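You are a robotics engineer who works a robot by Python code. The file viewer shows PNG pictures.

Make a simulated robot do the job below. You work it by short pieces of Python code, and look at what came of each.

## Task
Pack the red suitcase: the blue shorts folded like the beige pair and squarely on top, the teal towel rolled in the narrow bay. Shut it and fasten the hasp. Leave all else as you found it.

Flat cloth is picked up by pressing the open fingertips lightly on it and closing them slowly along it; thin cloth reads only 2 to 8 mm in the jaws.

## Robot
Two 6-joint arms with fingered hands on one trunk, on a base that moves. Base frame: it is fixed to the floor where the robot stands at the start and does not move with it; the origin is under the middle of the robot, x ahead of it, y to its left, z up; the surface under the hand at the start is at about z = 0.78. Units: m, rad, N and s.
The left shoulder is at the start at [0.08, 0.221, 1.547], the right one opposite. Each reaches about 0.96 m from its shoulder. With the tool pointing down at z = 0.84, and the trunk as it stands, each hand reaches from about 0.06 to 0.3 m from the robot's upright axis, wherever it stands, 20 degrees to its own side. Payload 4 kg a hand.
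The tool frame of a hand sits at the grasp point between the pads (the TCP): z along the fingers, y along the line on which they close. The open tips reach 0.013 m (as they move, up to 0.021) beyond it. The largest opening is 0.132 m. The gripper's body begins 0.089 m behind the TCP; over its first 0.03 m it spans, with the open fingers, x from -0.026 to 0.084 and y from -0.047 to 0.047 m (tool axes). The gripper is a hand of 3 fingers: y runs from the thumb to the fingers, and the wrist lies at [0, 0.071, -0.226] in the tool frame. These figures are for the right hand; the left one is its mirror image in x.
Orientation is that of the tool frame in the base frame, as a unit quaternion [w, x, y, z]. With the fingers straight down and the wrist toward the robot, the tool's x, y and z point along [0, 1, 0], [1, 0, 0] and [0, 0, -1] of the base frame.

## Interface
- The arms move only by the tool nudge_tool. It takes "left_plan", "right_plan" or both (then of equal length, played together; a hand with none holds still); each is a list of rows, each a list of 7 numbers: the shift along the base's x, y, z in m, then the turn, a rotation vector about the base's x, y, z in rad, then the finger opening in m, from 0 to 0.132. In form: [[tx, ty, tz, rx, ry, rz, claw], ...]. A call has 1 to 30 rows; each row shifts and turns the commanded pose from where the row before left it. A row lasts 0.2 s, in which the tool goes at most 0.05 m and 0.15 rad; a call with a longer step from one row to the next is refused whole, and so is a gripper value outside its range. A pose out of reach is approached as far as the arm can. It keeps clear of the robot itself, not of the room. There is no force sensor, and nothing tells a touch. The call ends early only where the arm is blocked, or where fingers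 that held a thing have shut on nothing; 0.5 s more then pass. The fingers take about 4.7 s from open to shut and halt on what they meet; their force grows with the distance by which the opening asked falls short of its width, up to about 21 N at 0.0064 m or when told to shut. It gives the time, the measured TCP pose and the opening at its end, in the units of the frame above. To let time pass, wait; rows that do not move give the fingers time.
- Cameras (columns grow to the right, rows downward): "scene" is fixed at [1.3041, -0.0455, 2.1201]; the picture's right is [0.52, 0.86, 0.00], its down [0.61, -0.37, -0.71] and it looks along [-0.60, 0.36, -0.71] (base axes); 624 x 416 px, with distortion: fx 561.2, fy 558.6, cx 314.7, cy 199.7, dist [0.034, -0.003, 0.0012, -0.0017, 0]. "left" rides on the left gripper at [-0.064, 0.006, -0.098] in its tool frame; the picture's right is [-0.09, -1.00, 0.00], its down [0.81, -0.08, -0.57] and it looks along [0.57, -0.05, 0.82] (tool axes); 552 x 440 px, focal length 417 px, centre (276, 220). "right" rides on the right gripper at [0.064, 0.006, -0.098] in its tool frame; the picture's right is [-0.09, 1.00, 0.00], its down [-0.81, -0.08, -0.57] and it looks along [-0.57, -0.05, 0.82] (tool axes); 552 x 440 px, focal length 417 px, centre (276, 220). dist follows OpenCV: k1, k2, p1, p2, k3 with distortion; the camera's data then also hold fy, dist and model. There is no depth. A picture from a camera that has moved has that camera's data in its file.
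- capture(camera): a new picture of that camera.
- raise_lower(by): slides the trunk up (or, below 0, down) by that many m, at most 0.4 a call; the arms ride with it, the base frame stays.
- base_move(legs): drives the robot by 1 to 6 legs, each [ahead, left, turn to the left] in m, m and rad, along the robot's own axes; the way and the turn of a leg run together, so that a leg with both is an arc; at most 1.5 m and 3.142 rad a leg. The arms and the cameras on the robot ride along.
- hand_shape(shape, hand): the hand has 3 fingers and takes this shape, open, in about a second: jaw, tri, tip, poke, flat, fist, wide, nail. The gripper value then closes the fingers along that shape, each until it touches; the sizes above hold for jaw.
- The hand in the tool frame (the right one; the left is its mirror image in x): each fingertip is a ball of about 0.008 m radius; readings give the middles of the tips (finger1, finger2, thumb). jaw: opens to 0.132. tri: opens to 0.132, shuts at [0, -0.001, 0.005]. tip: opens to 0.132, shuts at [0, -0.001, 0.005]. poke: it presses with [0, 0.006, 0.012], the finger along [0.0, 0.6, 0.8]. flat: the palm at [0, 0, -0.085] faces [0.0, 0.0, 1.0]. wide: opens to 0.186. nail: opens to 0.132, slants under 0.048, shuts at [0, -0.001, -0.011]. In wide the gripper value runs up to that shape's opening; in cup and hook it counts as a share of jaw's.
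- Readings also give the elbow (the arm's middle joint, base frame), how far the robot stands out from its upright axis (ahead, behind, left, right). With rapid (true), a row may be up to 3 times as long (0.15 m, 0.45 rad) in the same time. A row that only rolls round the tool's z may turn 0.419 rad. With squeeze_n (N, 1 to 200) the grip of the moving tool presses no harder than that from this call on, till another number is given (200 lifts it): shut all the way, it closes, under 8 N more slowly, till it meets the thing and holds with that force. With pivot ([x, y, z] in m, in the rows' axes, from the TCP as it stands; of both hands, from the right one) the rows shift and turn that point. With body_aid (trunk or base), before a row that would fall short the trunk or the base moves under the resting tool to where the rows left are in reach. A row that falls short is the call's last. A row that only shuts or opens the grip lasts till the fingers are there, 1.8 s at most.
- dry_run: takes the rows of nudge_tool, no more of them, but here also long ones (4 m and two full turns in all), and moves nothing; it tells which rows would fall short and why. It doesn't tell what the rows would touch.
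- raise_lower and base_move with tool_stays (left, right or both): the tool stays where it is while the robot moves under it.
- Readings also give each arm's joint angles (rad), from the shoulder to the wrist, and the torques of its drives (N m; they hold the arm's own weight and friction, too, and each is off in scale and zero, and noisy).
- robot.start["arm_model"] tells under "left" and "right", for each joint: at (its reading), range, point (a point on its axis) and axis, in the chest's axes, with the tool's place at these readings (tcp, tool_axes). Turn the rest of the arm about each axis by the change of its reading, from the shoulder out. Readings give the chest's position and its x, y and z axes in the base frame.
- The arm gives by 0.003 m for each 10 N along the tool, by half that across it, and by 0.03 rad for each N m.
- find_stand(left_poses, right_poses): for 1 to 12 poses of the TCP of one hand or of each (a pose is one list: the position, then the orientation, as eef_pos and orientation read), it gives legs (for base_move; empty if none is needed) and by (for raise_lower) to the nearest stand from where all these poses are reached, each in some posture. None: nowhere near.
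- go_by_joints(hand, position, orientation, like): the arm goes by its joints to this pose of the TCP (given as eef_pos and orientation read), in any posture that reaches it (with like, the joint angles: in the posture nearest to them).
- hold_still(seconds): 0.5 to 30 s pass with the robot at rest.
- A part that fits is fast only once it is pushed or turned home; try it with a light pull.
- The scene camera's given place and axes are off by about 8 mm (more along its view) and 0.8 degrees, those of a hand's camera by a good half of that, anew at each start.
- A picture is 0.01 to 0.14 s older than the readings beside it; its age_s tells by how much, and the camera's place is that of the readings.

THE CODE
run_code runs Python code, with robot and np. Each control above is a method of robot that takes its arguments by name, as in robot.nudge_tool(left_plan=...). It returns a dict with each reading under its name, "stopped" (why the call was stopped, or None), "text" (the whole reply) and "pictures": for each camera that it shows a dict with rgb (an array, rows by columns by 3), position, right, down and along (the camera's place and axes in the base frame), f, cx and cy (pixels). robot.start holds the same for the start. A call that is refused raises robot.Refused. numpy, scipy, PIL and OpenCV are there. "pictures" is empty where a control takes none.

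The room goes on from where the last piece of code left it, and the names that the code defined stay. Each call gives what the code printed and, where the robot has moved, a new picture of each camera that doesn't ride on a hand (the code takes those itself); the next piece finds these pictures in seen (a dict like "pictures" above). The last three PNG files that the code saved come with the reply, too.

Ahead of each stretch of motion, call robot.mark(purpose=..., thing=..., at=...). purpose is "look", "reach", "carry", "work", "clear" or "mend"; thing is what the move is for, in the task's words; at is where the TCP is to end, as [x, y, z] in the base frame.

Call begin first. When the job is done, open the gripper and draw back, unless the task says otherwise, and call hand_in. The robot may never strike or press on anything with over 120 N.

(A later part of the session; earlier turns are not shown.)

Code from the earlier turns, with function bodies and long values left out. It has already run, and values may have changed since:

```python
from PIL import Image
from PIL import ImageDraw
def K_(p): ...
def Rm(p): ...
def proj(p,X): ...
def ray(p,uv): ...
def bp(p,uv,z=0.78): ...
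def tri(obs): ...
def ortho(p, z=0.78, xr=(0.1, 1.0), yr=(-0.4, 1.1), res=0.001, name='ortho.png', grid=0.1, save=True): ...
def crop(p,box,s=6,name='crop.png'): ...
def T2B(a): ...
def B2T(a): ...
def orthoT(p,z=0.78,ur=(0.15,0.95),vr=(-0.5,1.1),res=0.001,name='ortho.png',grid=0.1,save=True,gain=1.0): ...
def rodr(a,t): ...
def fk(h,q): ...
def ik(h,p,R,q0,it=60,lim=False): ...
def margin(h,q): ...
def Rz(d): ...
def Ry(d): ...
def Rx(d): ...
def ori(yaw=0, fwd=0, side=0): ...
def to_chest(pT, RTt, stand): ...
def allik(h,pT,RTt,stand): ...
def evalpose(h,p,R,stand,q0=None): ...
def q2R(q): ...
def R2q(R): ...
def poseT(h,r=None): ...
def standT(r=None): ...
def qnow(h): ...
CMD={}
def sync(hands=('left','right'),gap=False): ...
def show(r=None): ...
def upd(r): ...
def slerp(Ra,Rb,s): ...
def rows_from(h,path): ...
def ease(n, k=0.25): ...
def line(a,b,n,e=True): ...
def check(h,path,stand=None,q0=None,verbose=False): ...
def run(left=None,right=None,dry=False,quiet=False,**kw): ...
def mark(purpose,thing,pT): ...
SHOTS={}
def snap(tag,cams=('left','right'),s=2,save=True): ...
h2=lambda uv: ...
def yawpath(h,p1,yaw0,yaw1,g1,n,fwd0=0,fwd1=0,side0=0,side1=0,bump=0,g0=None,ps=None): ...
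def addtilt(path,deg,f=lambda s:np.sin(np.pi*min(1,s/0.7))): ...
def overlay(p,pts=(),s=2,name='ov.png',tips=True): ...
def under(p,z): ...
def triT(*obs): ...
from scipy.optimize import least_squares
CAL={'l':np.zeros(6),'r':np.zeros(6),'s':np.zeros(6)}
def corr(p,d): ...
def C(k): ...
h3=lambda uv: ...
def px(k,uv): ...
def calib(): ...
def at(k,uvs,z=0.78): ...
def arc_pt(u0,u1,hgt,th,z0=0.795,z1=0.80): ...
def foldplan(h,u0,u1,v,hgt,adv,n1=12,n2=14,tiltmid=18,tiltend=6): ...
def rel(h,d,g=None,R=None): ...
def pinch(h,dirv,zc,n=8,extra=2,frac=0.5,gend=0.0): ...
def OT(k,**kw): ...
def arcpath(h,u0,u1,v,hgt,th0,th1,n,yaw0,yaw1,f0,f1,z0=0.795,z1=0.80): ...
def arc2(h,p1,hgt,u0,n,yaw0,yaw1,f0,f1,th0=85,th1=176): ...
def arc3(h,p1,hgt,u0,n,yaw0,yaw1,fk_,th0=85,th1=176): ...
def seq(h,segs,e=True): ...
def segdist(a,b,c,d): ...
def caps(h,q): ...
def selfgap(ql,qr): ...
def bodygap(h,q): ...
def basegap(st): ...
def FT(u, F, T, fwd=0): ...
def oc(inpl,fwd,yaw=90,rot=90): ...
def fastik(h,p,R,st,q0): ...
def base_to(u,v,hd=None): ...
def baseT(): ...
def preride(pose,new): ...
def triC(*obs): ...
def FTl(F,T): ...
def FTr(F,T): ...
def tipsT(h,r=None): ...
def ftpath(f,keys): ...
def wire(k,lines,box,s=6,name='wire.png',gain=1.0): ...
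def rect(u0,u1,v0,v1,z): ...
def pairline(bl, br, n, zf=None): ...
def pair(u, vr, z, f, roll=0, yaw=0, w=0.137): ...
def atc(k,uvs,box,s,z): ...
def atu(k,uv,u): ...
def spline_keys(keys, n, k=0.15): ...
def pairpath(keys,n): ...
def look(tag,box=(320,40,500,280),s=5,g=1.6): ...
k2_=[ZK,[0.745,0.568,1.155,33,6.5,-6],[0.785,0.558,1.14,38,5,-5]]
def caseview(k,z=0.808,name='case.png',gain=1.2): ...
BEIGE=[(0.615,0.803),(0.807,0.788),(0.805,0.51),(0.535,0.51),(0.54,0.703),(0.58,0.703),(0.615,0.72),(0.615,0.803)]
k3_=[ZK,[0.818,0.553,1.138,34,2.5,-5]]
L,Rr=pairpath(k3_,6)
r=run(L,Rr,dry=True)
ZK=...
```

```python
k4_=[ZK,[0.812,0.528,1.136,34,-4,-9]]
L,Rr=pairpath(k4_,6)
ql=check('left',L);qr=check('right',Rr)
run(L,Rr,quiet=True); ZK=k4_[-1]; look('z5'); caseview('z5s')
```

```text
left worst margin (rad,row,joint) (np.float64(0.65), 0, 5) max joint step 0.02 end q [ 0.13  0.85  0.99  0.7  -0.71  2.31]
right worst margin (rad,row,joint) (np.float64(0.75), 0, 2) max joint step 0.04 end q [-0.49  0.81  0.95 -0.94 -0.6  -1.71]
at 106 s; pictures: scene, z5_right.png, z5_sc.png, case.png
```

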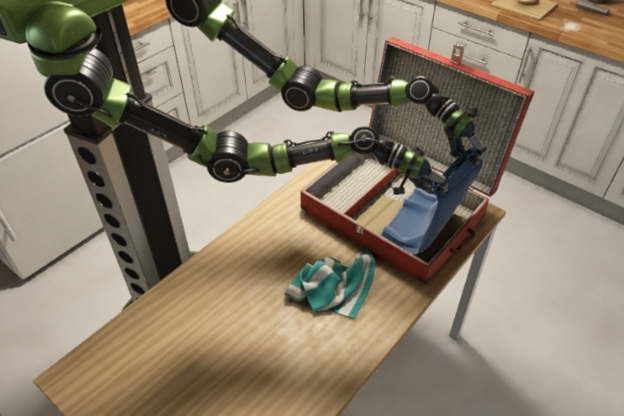

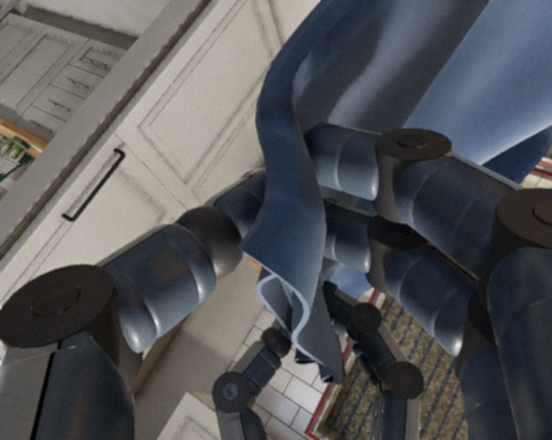

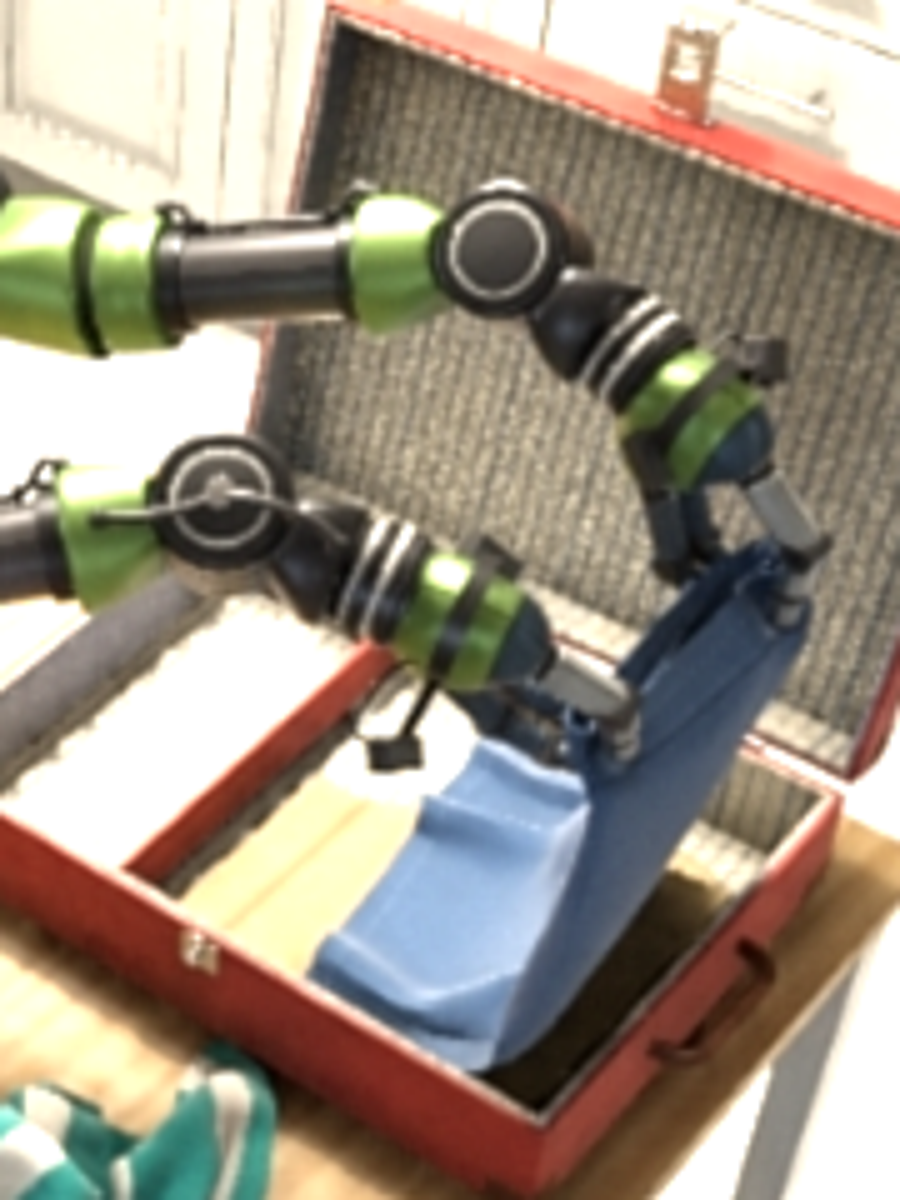

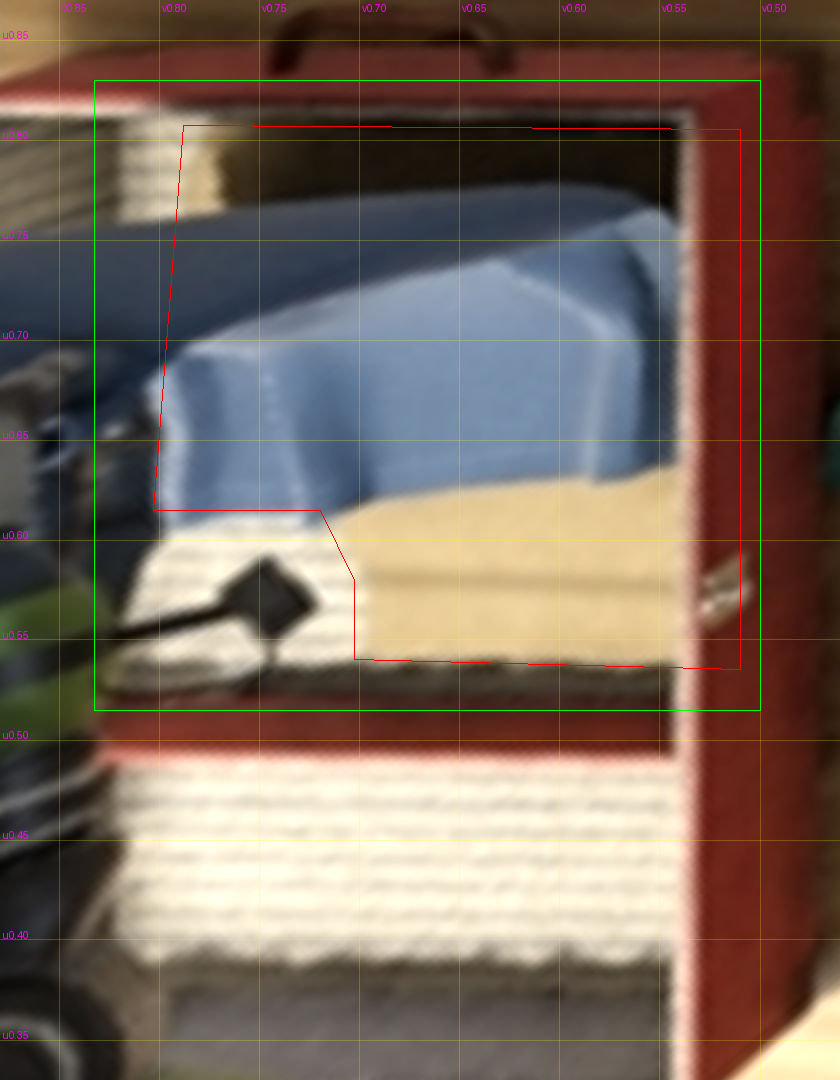

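```python
def handpts(h,pose):
    p,R,g=pose; sx=1 if h=='right' else -1; o=max(g,0.004)/2; pts=[]
    w=min(1,g/0.132)
    ch=np.array([(0.008+o,0.0045),(0.029+o*0.72,-0.012-0.005*w),(0.045+o*0.35,-0.04-0.003*w),(0.036,-0.089)])
    for x,sg in ((0.012,1),(-0.012,1),(0,-1)):
        for i in range(3):
            for t in np.linspace(0,1,5):
                y,z=ch[i]*(1-t)+ch[i+1]*t; pts.append((x,sg*y,z,0.0085 if i==0 else 0.0115))
    for x in (-0.016,0.016):
        for y in (-0.035,0,0.035):
            for z in (-0.1,-0.13): pts.append((x,y,z,0.012))
    pts+=[(sx*0.064,0.006,-0.102,0.021),(sx*0.045,0.003,-0.11,0.012),(0,0.02,-0.165,0.04),(0,0.071,-0.226,0.068)]
    a=np.array(pts); return p+a[:,:3]@R.T,a[:,3]
BOX={'front':((0.352,0.84),(0.49,0.502),(0.78,0.869)),'back':((0.352,0.84),(0.833,0.845),(0.78,0.869)),'near':((0.352,0.364),(0.49,0.845),(0.78,0.869)),'far':((0.828,0.84),(0.49,0.845),(0.78,0.869)),'div':((0.506,0.515),(0.5,0.833),(0.78,0.842)),'table':((0.222,0.883),(-0.409,0.915),(0.75,0.78))}
def clear(h,pose,boxes=None):
    X,r_=handpts(h,pose); out={}
    for n,b in (boxes or BOX).items():
        b=np.array(b); d=np.linalg.norm(np.maximum(0,np.maximum(b[:,0]-X,X-b[:,1])),axis=1)-r_; out[n]=round(d.min(),3)
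    n=min(out,key=out.get); return out[n],n
for z in [0.85,0.865,0.88]:
    for f in [30,45]:
        a,b=pair(0.597,0.534,z,f,0,-1); print(z,f,clear('left',a),clear('right',b))
k5_=[ZK,[0.812,0.532,1.075,30,-1,-3],[0.765,0.534,1.04,28,0,0],[0.685,0.535,0.99,30,0,-1],[0.628,0.536,0.93,34,0,-1],[0.603,0.536,0.885,38,0,-1]]
L,Rr=pairpath(k5_,20)
ql=check('left',L);qr=check('right',Rr);print(min(selfgap(a,b) for a,b in zip(ql,qr)),min(clear('right',x) for x in Rr))
r=run(L,Rr,dry=True)
```

```text
0.85 30 (np.float64(0.018), 'div') (np.float64(-0.012), 'front')
0.85 45 (np.float64(0.009), 'div') (np.float64(-0.012), 'front')
0.865 30 (np.float64(0.028), 'div') (np.float64(-0.009), 'front')
0.865 45 (np.float64(0.017), 'div') (np.float64(-0.012), 'front')
0.88 30 (np.float64(0.041), 'div') (np.float64(-0.0), 'front')
0.88 45 (np.float64(0.027), 'div') (np.float64(-0.009), 'front')
left worst margin (rad,row,joint) (np.float64(0.46), 6, 5) max joint step 0.14 end q [ 0.31  0.15  1.33  1.31 -0.53  1.7 ]
right worst margin (rad,row,joint) (np.float64(0.71), 4, 2) max joint step 0.14 end q [-0.75  0.4   0.91 -1.71 -0.62 -0.9 ]
(np.float64(0.084), 'hand', 'hand') (np.float64(-0.0), 'front')
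left rows 20 max step 0.0243 0.045
right rows 20 max step 0.0227 0.045
every row is in reach
left fingertips at the last pose, as now bent (base frame): [[0.34, 0.844, 0.872], [0.347, 0.821, 0.871], [0.353, 0.836, 0.885]]
right fingertips at the last pose, as now bent (base frame): [[0.394, 0.696, 0.871], [0.381, 0.714, 0.881], [0.4, 0.707, 0.889]]
at 106 s; pictures: scene
```

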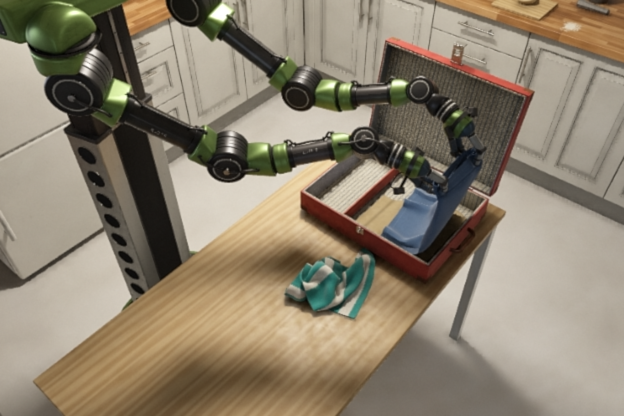

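```python
def pair(u,vr,z,f,roll=0,yaw=0,fl=4,fr=30,w=0.137):
    Q=Rz(yaw)@Rx(-roll); pr=np.array([u,vr,z]); pl=pr+Q@np.array([0,w,-0.003])
    return (pl,Q@oc(fl,f),0),(pr,Q@oc(fr,f),0)
k5_=[ZK+[4,30],[0.812,0.532,1.075,30,-1,-3,3,28],[0.765,0.534,1.04,28,0,0,1,24],[0.685,0.535,0.99,30,0,-1,-2,19],[0.628,0.536,0.93,33,0,-1,-4,15],[0.601,0.536,0.875,36,0,-1,-5,13]]
L,Rr=pairpath(k5_,20)
ql=check('left',L);qr=check('right',Rr);print(min(selfgap(a,b) for a,b in zip(ql,qr)),min(clear('right',x) for x in Rr))
r=run(L,Rr,dry=True)
if 'fall short' not in r['text']:
    mark('work','blue shorts',[0.601,0.67,0.875])
    run(L,Rr); ZK=k5_[-1]; look('z6'); caseview('z6s',z=0.82)
```

```text
left worst margin (rad,row,joint) (np.float64(0.5), 6, 5) max joint step 0.11 end q [ 0.38  0.22  1.23  1.34 -0.7   1.74]
right worst margin (rad,row,joint) (np.float64(0.61), 19, 2) max joint step 0.1 end q [-0.83  0.59  0.65 -1.54 -0.88 -1.14]
(np.float64(0.067), 'fore', 'wr') (np.float64(0.005), 'front')
left rows 20 max step 0.0253 0.046
right rows 20 max step 0.0228 0.047
every row is in reach
left fingertips at the last pose, as now bent (base frame): [[0.339, 0.843, 0.861], [0.343, 0.82, 0.863], [0.352, 0.835, 0.875]]
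right fingertips at the last pose, as now bent (base frame): [[0.391, 0.692, 0.863], [0.381, 0.714, 0.868], [0.398, 0.706, 0.878]]
t 110.1 stopped None stand [ 0.022  0.2   14.029  1.45 ]
left [0.6017 0.6717 0.8714] err [-0.0017 -0.0013 -0.0006] rot [-0.002 -0.001  0.004] gap 0.0112 tips [[-0.0124, 0.0113, 0.0034], [0.0113, 0.0122, 0.0039], [-0.0002, -0.0056, -0.0009]]
    q [0.374, 0.209, 0.0, 1.243, 1.337, -0.698, 1.749] tau [2.3, 15.44, 0.29, 7.87, 0.25, 1.05, -0.4]
right [0.6006 0.5362 0.8751] err [-0.0004  0.0002  0.0001] rot [0.004 0.001 0.006] gap 0.0086 tips [[0.0124, 0.0094, 0.0042], [-0.0122, 0.0088, 0.004], [-0.0008, -0.0076, 0.0008]]
    q [-0.829, 0.574, 0.0, 0.679, -1.538, -0.874, -1.15] tau [0.78, 15.89, 1.61, 6.93, -0.52, -1.44, -0.46]
at 110 s; pictures: scene, z6_right.png, z6_sc.png, case.png
```

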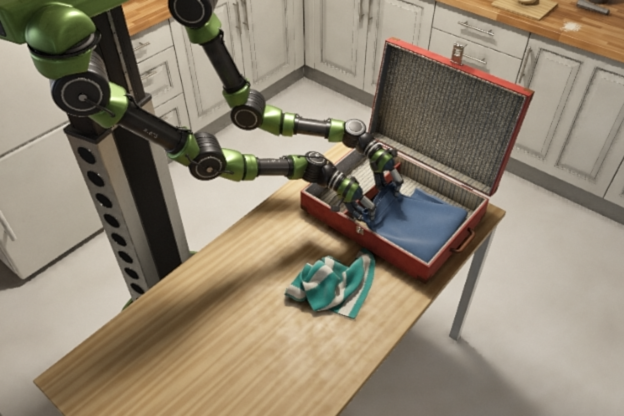

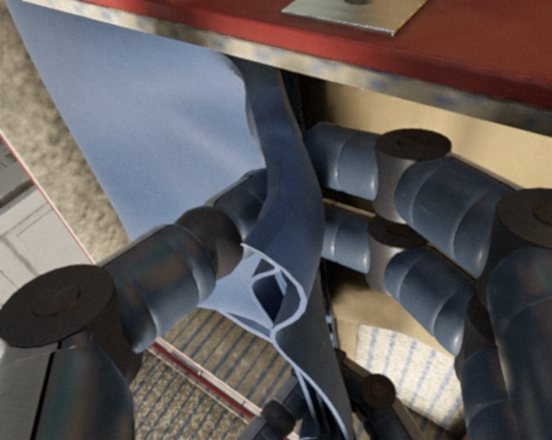

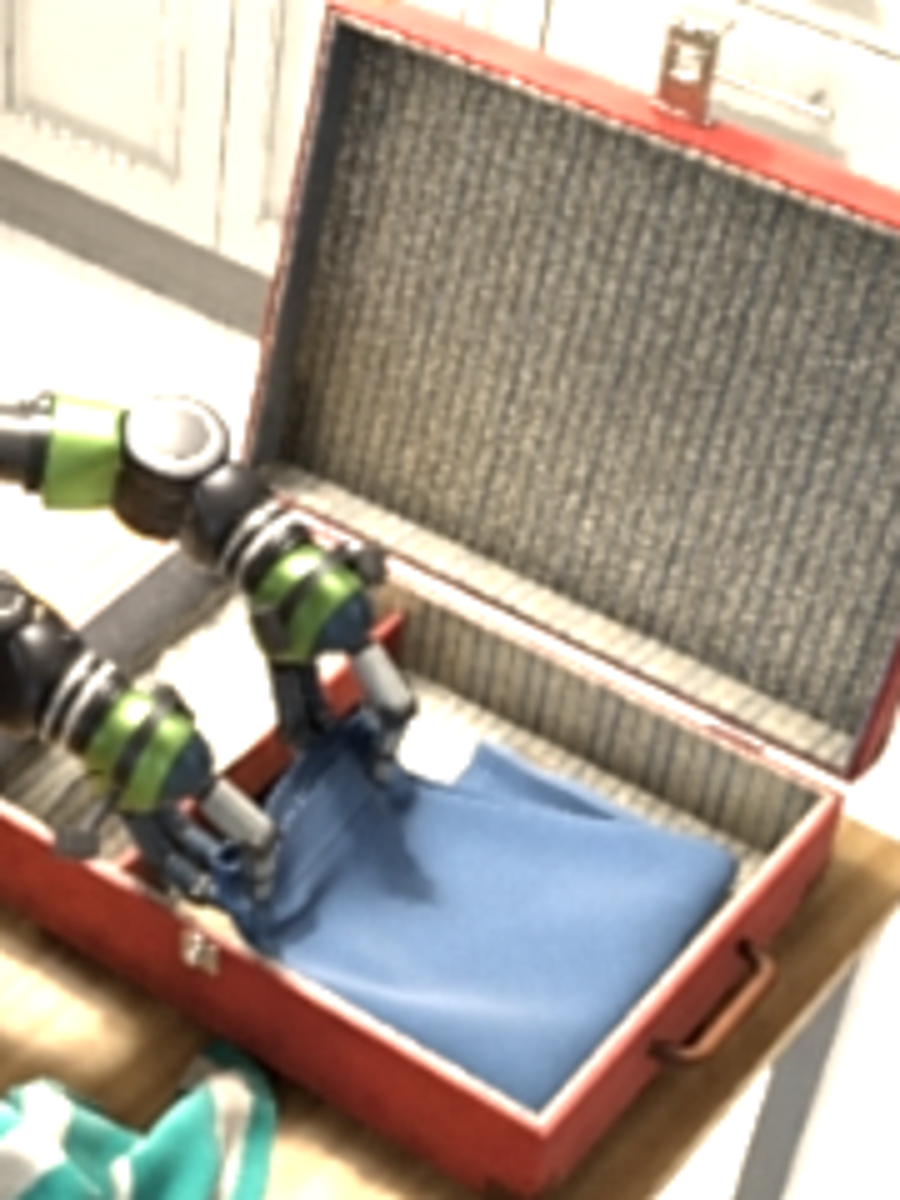

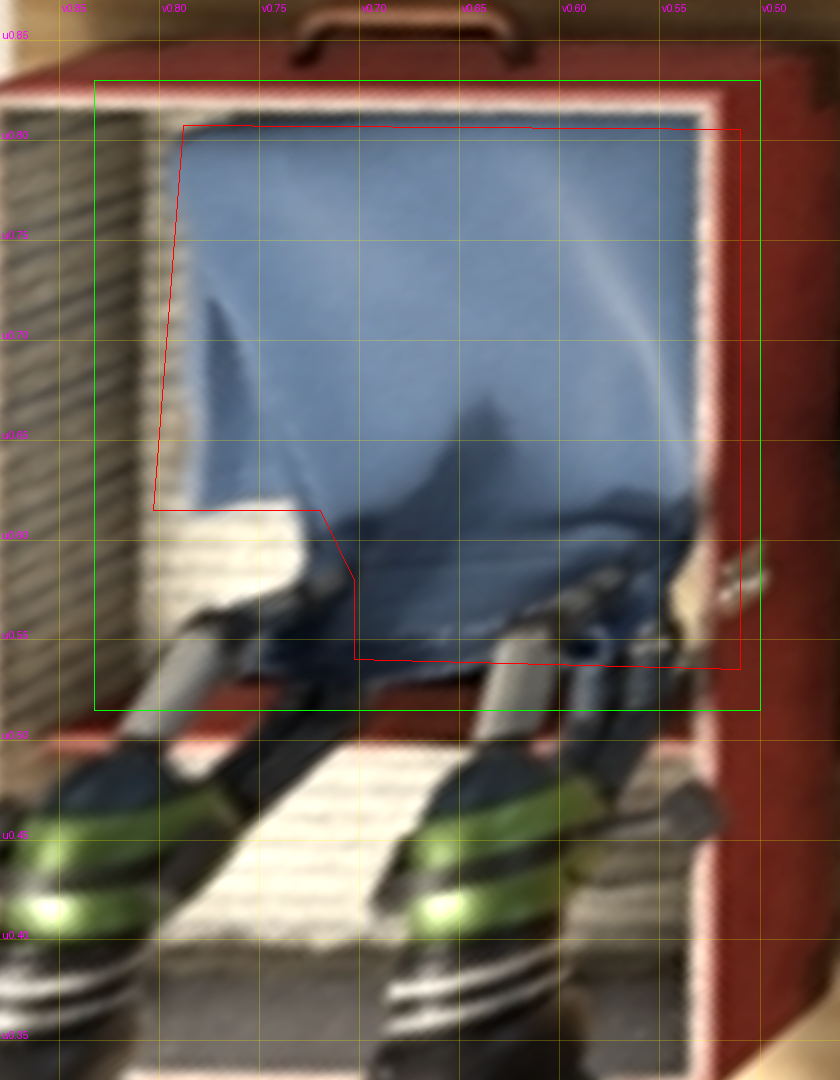

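```python
for z,f,fl,fr in [(0.845,30,-12,3),(0.845,36,-12,3),(0.855,36,-10,6),(0.85,30,-10,6)]:
    a,b=pair(0.586,0.537,z,f,0,-1,fl,fr); ql=fastik('left',a[0],a[1],standT(),qnow('left'));qr=fastik('right',b[0],b[1],standT(),qnow('right'))
    print(z,f,fl,fr,clear('left',a),clear('right',b),ql,qr,None if qr is None else selfgap(ql,qr))
Image.fromarray(SHOTS['z6l']['rgb']).resize((1104,880)).save('z6l.png')
wire('z6r',[rect(0.352,0.84,0.49,0.845,0.869),rect(0.364,0.828,0.502,0.833,0.869)],(0,0,552,440),2,name='wr.png')
wire('z6l',[rect(0.352,0.84,0.49,0.845,0.869),rect(0.364,0.828,0.502,0.833,0.869),rect(0.506,0.515,0.502,0.833,0.842)],(0,0,552,440),2,name='wl.png')
```

```text
0.845 30 -12 3 (np.float64(0.007), 'div') (np.float64(0.007), 'div') [ 0.417   0.2981  1.0789  1.2907 -0.8293  1.8082] None None
0.845 36 -12 3 (np.float64(0.002), 'div') (np.float64(0.002), 'div') [ 0.4379  0.2797  1.0478  1.4736 -0.839   1.6266] None None
0.855 36 -10 6 (np.float64(0.008), 'div') (np.float64(0.007), 'front') [ 0.4262  0.2489  1.1259  1.4284 -0.8066  1.672 ] None None
0.85 30 -10 6 (np.float64(0.01), 'div') (np.float64(0.007), 'front') [ 0.4052  0.2744  1.1321  1.254  -0.801   1.8354] None None
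at 110 s; pictures: z6l.png, wr.png, wl.png
```

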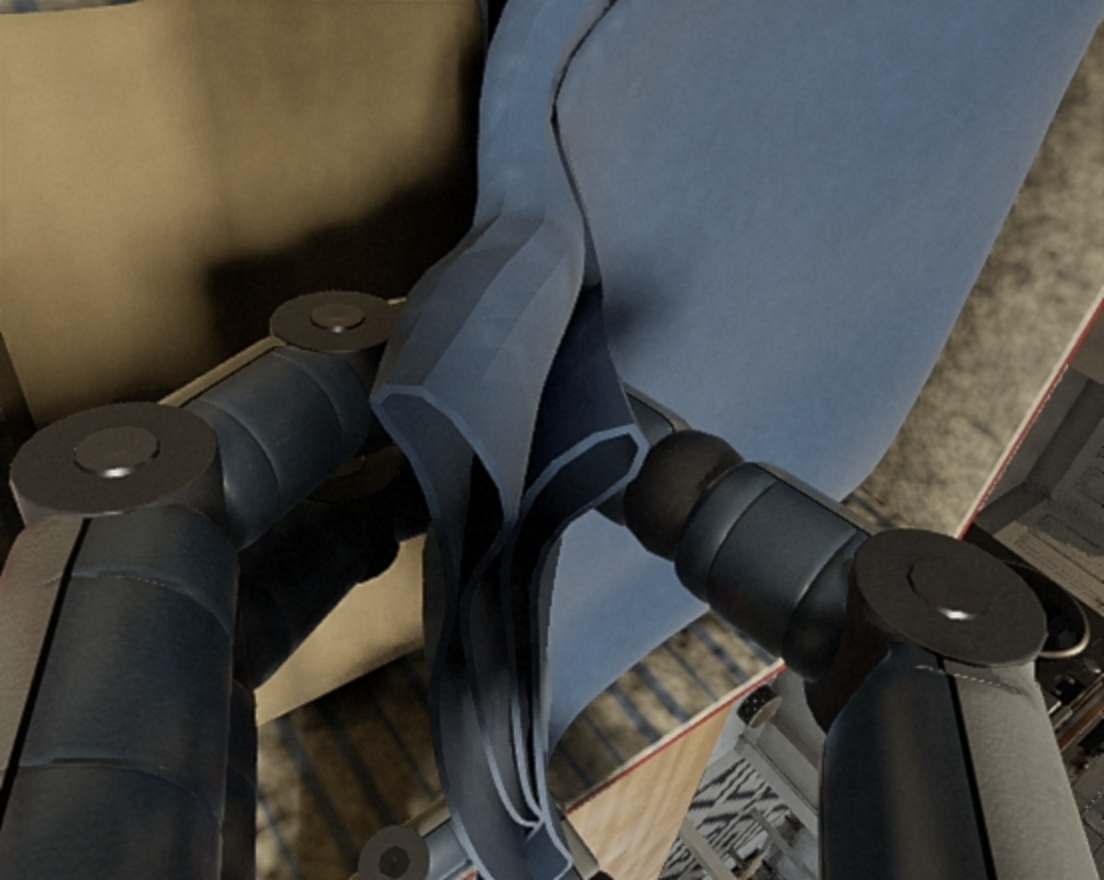

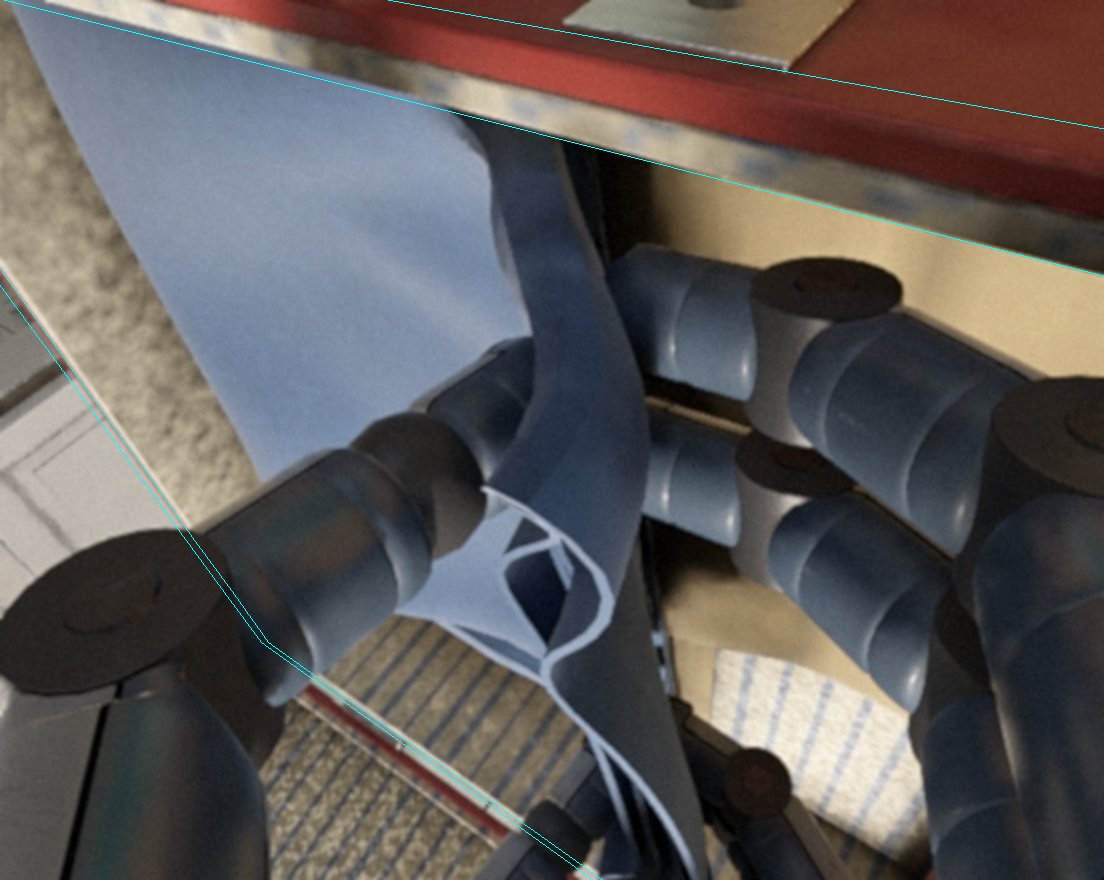

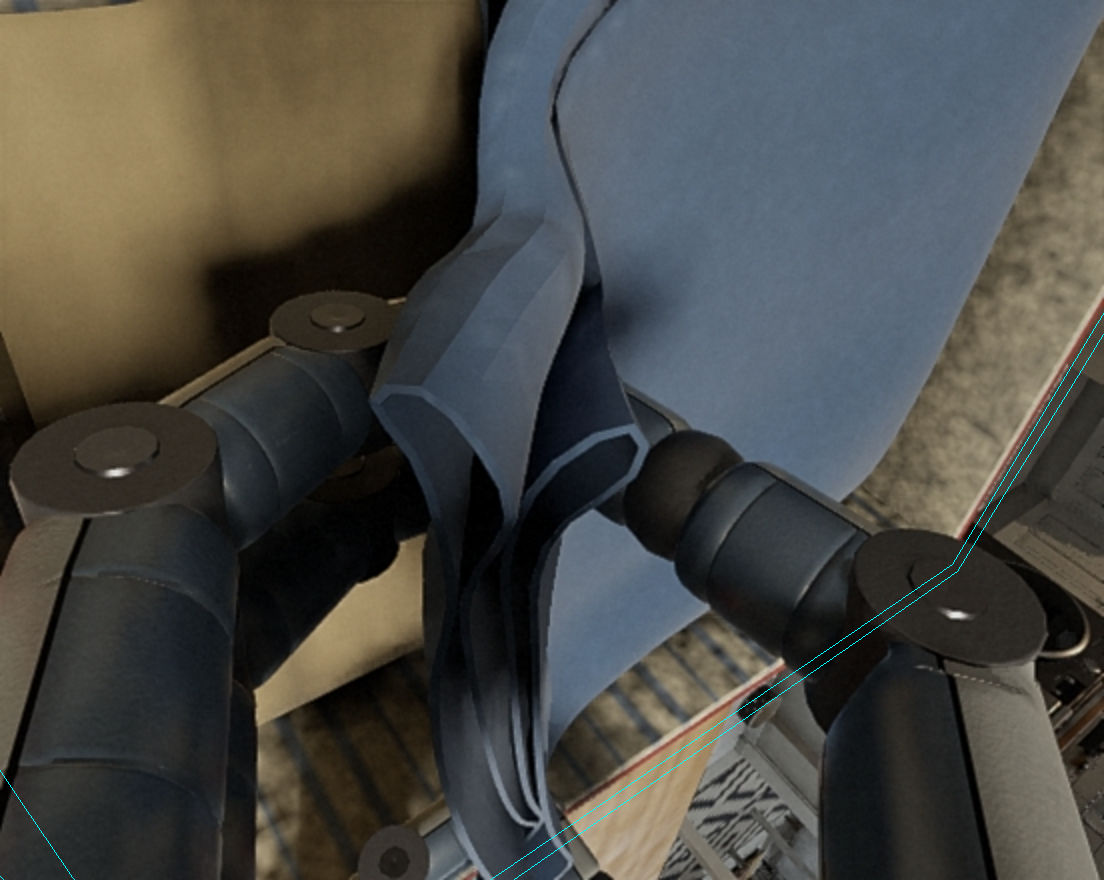

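```python
# observations of straight rim edges: (shot, pixel, edge name)
LOBS=[('z6r',(300,67),'fi'),('z6r',(700,174),'fi'),('z6r',(1100,274),'fi'),('z6r',(420,25),'fo'),('z6r',(800,108),'fo'),('z6r',(1100,172),'fo'),
('z6r',(5,280),'Ri'),('z6r',(150,468),'Ri'),
('z6l',(585,785),'fi'),('z6l',(775,660),'fi'),('z6l',(590,795),'fo'),('z6l',(778,668),'fo'),('z6l',(1100,297),'Ri'),('z6l',(960,532),'Ri'),('z6l',(1100,313),'Ro'),('z6l',(968,535),'Ro'),
('c2l',(0,314),'fo'),('c2l',(170,299),'fo'),('c2l',(596,263),'fo'),('c2l',(596,263),'Ro'),('c2l',(620,0),'Ro'),
('c3l',(0,207),'fo'),('c3l',(134,204),'fo'),('c3l',(597,192),'fo'),('c3l',(597,192),'Ro'),('c3l',(640,3),'Ro'),
('c3r',(468,75),'Ro'),('c3r',(461,0),'Ro'),('c3r',(468,75),'bo'),('c3r',(1100,232),'bo'),
('avs',(903,573),'fo'),('avs',(903,573),'No'),('avs',(1287,797),'fo'),('avs',(1287,797),'Ro'),('avs',(1467,600),'Ro'),('avs',(1467,600),'bo'),('avs',(1098,412),'bo'),('avs',(1098,412),'No')]
def fitcase():
    def res(x):
        u0,u1,v0,v1,zr,w,ang=x[:7]; cal={'l':CAL['l']+np.r_[0,0,0,x[7:10]],'r':CAL['r']+np.r_[0,0,0,x[10:13]],'s':CAL['s']+np.r_[0,0,0,x[13:16]]}
        Q=Rz(ang);c=np.array([0.6,0.67,0]);out=list(x[7:13]/0.004)+list(x[13:16]/0.003)
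        E={'fi':((0,v0+w),(1,0)),'fo':((0,v0),(1,0)),'bo':((0,v1),(1,0)),'Ri':((u1-w,0),(0,1)),'Ro':((u1,0),(0,1)),'No':((u0,0),(0,1))}
        for k,uv,e in LOBS:
            p=corr(SHOTS[k],cal[k[-1]]); d=B2T(ray(p,px(k,uv))[0]); o=B2T(p['position'])
            a=Q@(np.r_[E[e][0],zr]-c)+c; t=Q@np.r_[E[e][1],0]; n=np.cross(a-o,t); n/=np.linalg.norm(n)
            out.append(d@n/(0.002 if k[-1]=='s' else 0.006))
        return np.array(out)
    o=least_squares(res,np.r_[0.352,0.84,0.495,0.845,0.865,0.01,0,np.zeros(9)],x_scale=np.r_[np.full(6,0.01),1,np.full(9,0.01)]); print(o.x,np.round(o.fun,1)); return o.x
cx=fitcase()
print('beige front edge',at('z6l',[(258,722),(420,650)],0.80),at('z6l',[(258,722),(420,650)],0.81))
print('beige waist edge',at('z6l',[(0,335),(32,420)],0.803), 'corner',at('z6l',[(0,10),(140,0)],0.803))
```

```text
[ 0.3554  0.8407  0.4951  0.8504  0.8647  0.0092 -0.3925  0.0066 -0.0006  0.0006 -0.0012 -0.0025  0.0005 -0.0009 -0.0019  0.0008] [ 1.6 -0.1  0.2 -0.3 -0.6  0.1 -0.3 -0.6  0.3  0.3 -0.4  0.1  0.7  0.1 -0.1  1.7  0.1 -0.5 -0.4 -0.3 -0.4  0.3  0.4  0.3  0.7 -0.1 -0.3 -0.5  0.2 -1.  -0.2 -0.2 -0.6  0.1 -0.1 -0.5 -0.4  0.  -0.5
  0.2  0.3 -0.3 -0.8  0.6  0.9 -0.3 -0.3]
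beige front edge [[0.5628 0.5216 0.8   ]
 [0.6164 0.5172 0.8   ]] [[0.5612 0.5372 0.81  ]
 [0.6112 0.5331 0.81  ]]
beige waist edge [[0.5388 0.6665 0.803 ]
 [0.5384 0.6484 0.803 ]] corner [[0.5533 0.7149 0.803 ]
 [0.5715 0.7151 0.803 ]]
at 110 s; pictures: none, as the robot has not moved
```

```python
BOX={'front':((0.355,0.841),(0.494,0.505),(0.78,0.866)),'back':((0.355,0.841),(0.839,0.85),(0.78,0.866)),'near':((0.355,0.365),(0.495,0.85),(0.78,0.866)),'far':((0.831,0.841),(0.495,0.85),(0.78,0.866)),'div':((0.504,0.513),(0.5,0.84),(0.78,0.842)),'table':((0.222,0.883),(-0.409,0.915),(0.75,0.78))}
BEIGE=[(0.613,0.806),(0.807,0.79),(0.805,0.522),(0.536,0.522),(0.54,0.712),(0.58,0.712),(0.613,0.725),(0.613,0.806)]
st=list(standT()); st[3]-=0.025
a,b=pair(0.588,0.543,0.850,34,0,-1,-5,13)
def release(pose,g,n):
    p,R,_=pose; return [(p-R[:,1]*(g*(i+1)/n)/2*0.8,R,0.012+(g-0.012)*(i+1)/n) for i in range(n)]
for h,x in (('left',a),('right',b)):
    rl=release(x,0.04,5); out=(rl[-1][0]+[-0.06,0,0.03],x[1],0.045)
    print(h,clear(h,x),clear(h,rl[-1]),min(clear(h,y) for y in line(rl[-1],out,6))); check(h,[x]+rl+[out],st)
```

```text
left (np.float64(0.01), 'div') (np.float64(0.019), 'div') (np.float64(0.009), 'div')
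left worst margin (rad,row,joint) (np.float64(1.03), 6, 5) max joint step 0.28 end q [ 0.46  0.09  1.53  1.15 -0.85  1.98]
right (np.float64(0.004), 'front') (np.float64(0.005), 'front') (np.float64(0.006), 'front')
right worst margin (rad,row,joint) (np.float64(0.64), 0, 2) max joint step 0.34 end q [-0.92  0.45  1.03 -1.32 -1.   -1.44]
at 110 s; pictures: none, as the robot has not moved
```

```python
a,b=pair(0.589,0.543,0.852,34,0,-1,-5,14)
def rl_path(h,x):
    p=line(CMD[h],(x[0]+[0,0,0.012],x[1],0),2,False); p+=line(p[-1],x,2,False); p+=release(x,0.04,5); p+=line(p[-1],(p[-1][0]+[-0.055,0.002,0.028],x[1],0.048),6); return p
L=rl_path('left',a);Rr=rl_path('right',b)
ql=check('left',L);qr=check('right',Rr);print(min(selfgap(a_,b_) for a_,b_ in zip(ql,qr)),min(clear('right',x) for x in Rr),min(clear('left',x) for x in L))
r=run(L,Rr,dry=True)
if 'fall short' not in r['text']:
    mark('clear','blue shorts',L[-1][0])
    run(L,Rr); look('z7'); caseview('z7s',z=0.815)
```

```text
left worst margin (rad,row,joint) (np.float64(1.12), 7, 2) max joint step 0.06 end q [ 0.46  0.12  1.43  1.21 -0.82  1.88]
right worst margin (rad,row,joint) (np.float64(0.45), 3, 2) max joint step 0.1 end q [-0.91  0.48  0.91 -1.38 -0.96 -1.32]
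(np.float64(0.063), 'fore', 'wr') (np.float64(0.003), 'front') (np.float64(0.011), 'div')
left rows 15 max step 0.0124 0.017
right rows 15 max step 0.0124 0.02
every row is in reach
left fingertips at the last pose, as now bent (base frame): [[0.284, 0.833, 0.876], [0.29, 0.81, 0.876], [0.298, 0.825, 0.888]]
right fingertips at the last pose, as now bent (base frame): [[0.337, 0.683, 0.877], [0.327, 0.704, 0.882], [0.345, 0.697, 0.892]]
t 114.5 stopped None stand [ 0.022  0.2   14.029  1.45 ]
left [0.5488 0.6813 0.8853] err [-0.0009 -0.0004 -0.0006] rot [-0.002 -0.01  -0.004] gap 0.0475 tips [[-0.0123, 0.0313, 0.0045], [0.0116, 0.0314, 0.0049], [0.0005, -0.0329, 0.0036]]
    q [0.463, 0.108, 0.0, 1.428, 1.236, -0.82, 1.854] tau [-0.02, 12.47, 0.1, 7.01, 0.68, 0.31, -0.09]
right [0.5474 0.5438 0.8886] err [ 0.0001 -0.0009 -0.0003] rot [-0.004  0.001 -0.001] gap 0.0472 tips [[0.0117, 0.0327, 0.0054], [-0.013, 0.0319, 0.0052], [-0.0006, -0.0335, 0.0045]]
    q [-0.915, 0.473, 0.0, 0.909, -1.386, -0.963, -1.311] tau [-1.48, 16.64, 1.73, 8.18, -0.51, -0.3, -0.03]
at 114 s; pictures: scene, z7_right.png, z7_sc.png, case.png
```

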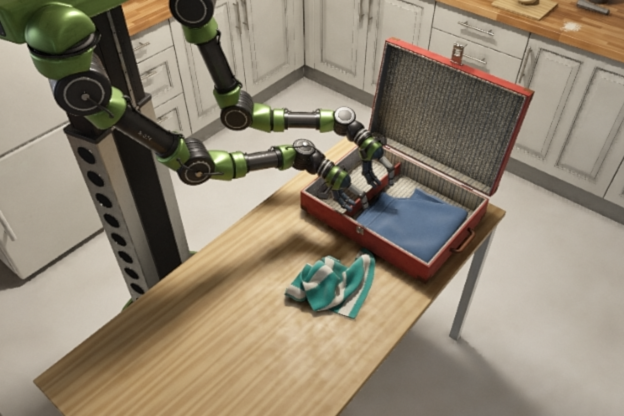

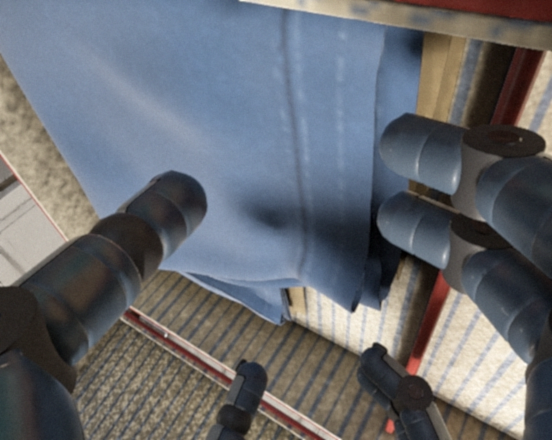

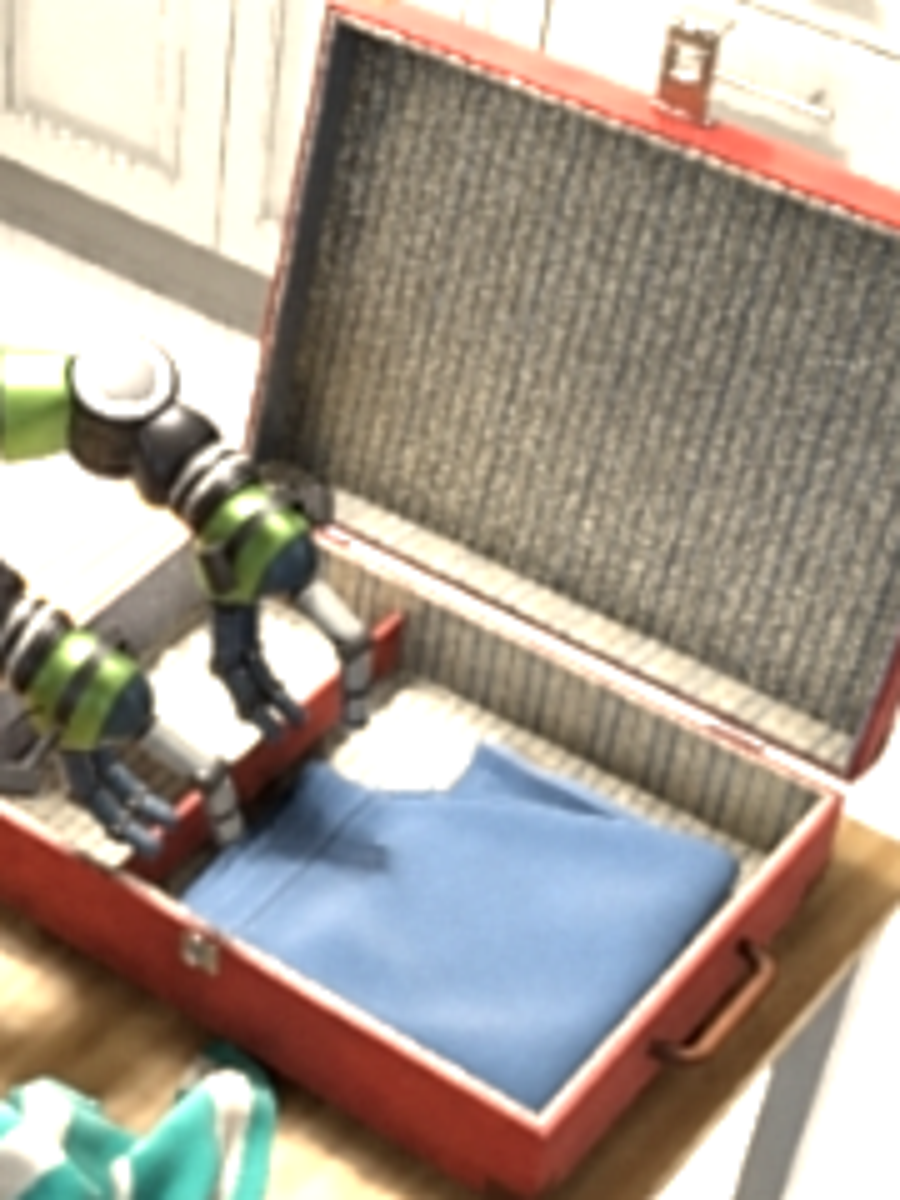

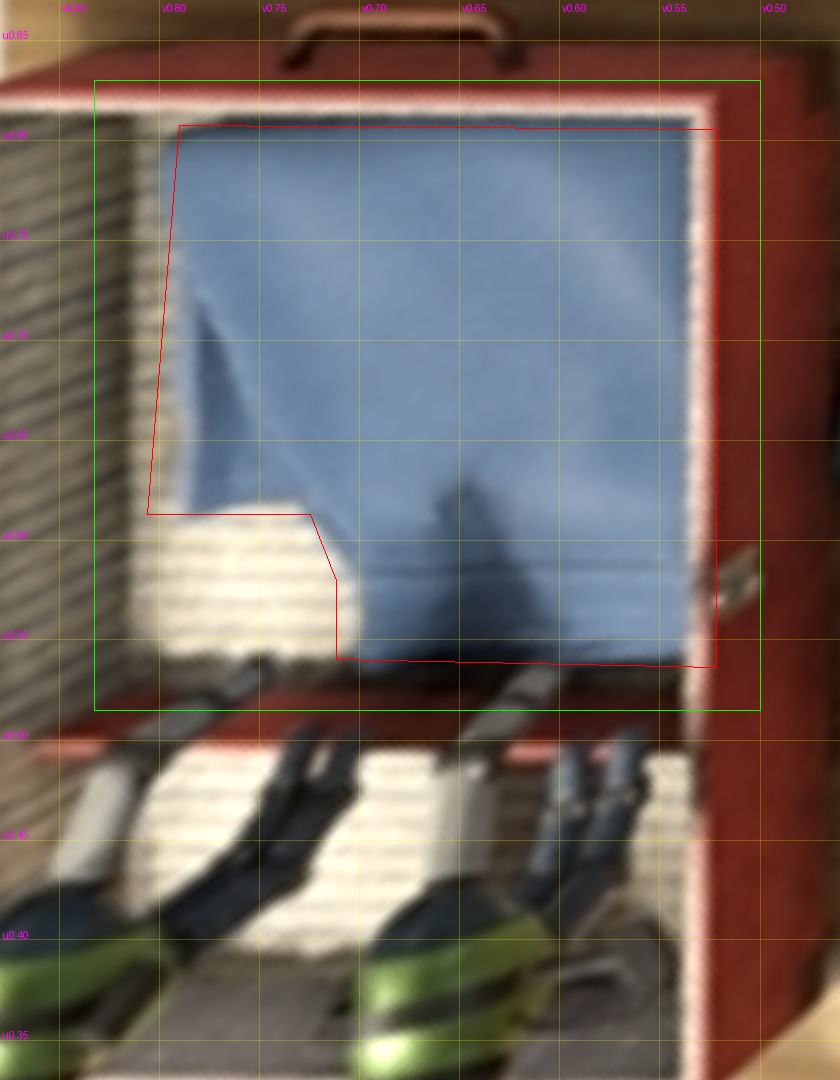

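```python
Image.fromarray(SHOTS['z7l']['rgb']).resize((1104,880),Image.LANCZOS).save('z7l.png')
wire('avs',[],(275,235,385,330),11,name='tw_s.png',gain=1.2)
a=np.clip(SHOTS['s0l']['rgb'][130:440,90:480].astype(float)*1.25,0,255).astype(np.uint8); Image.fromarray(a).resize((390*3,310*3),Image.LANCZOS).save('tw_l.png')
```

```text
at 114 s; pictures: z7l.png, tw_s.png, tw_l.png
```

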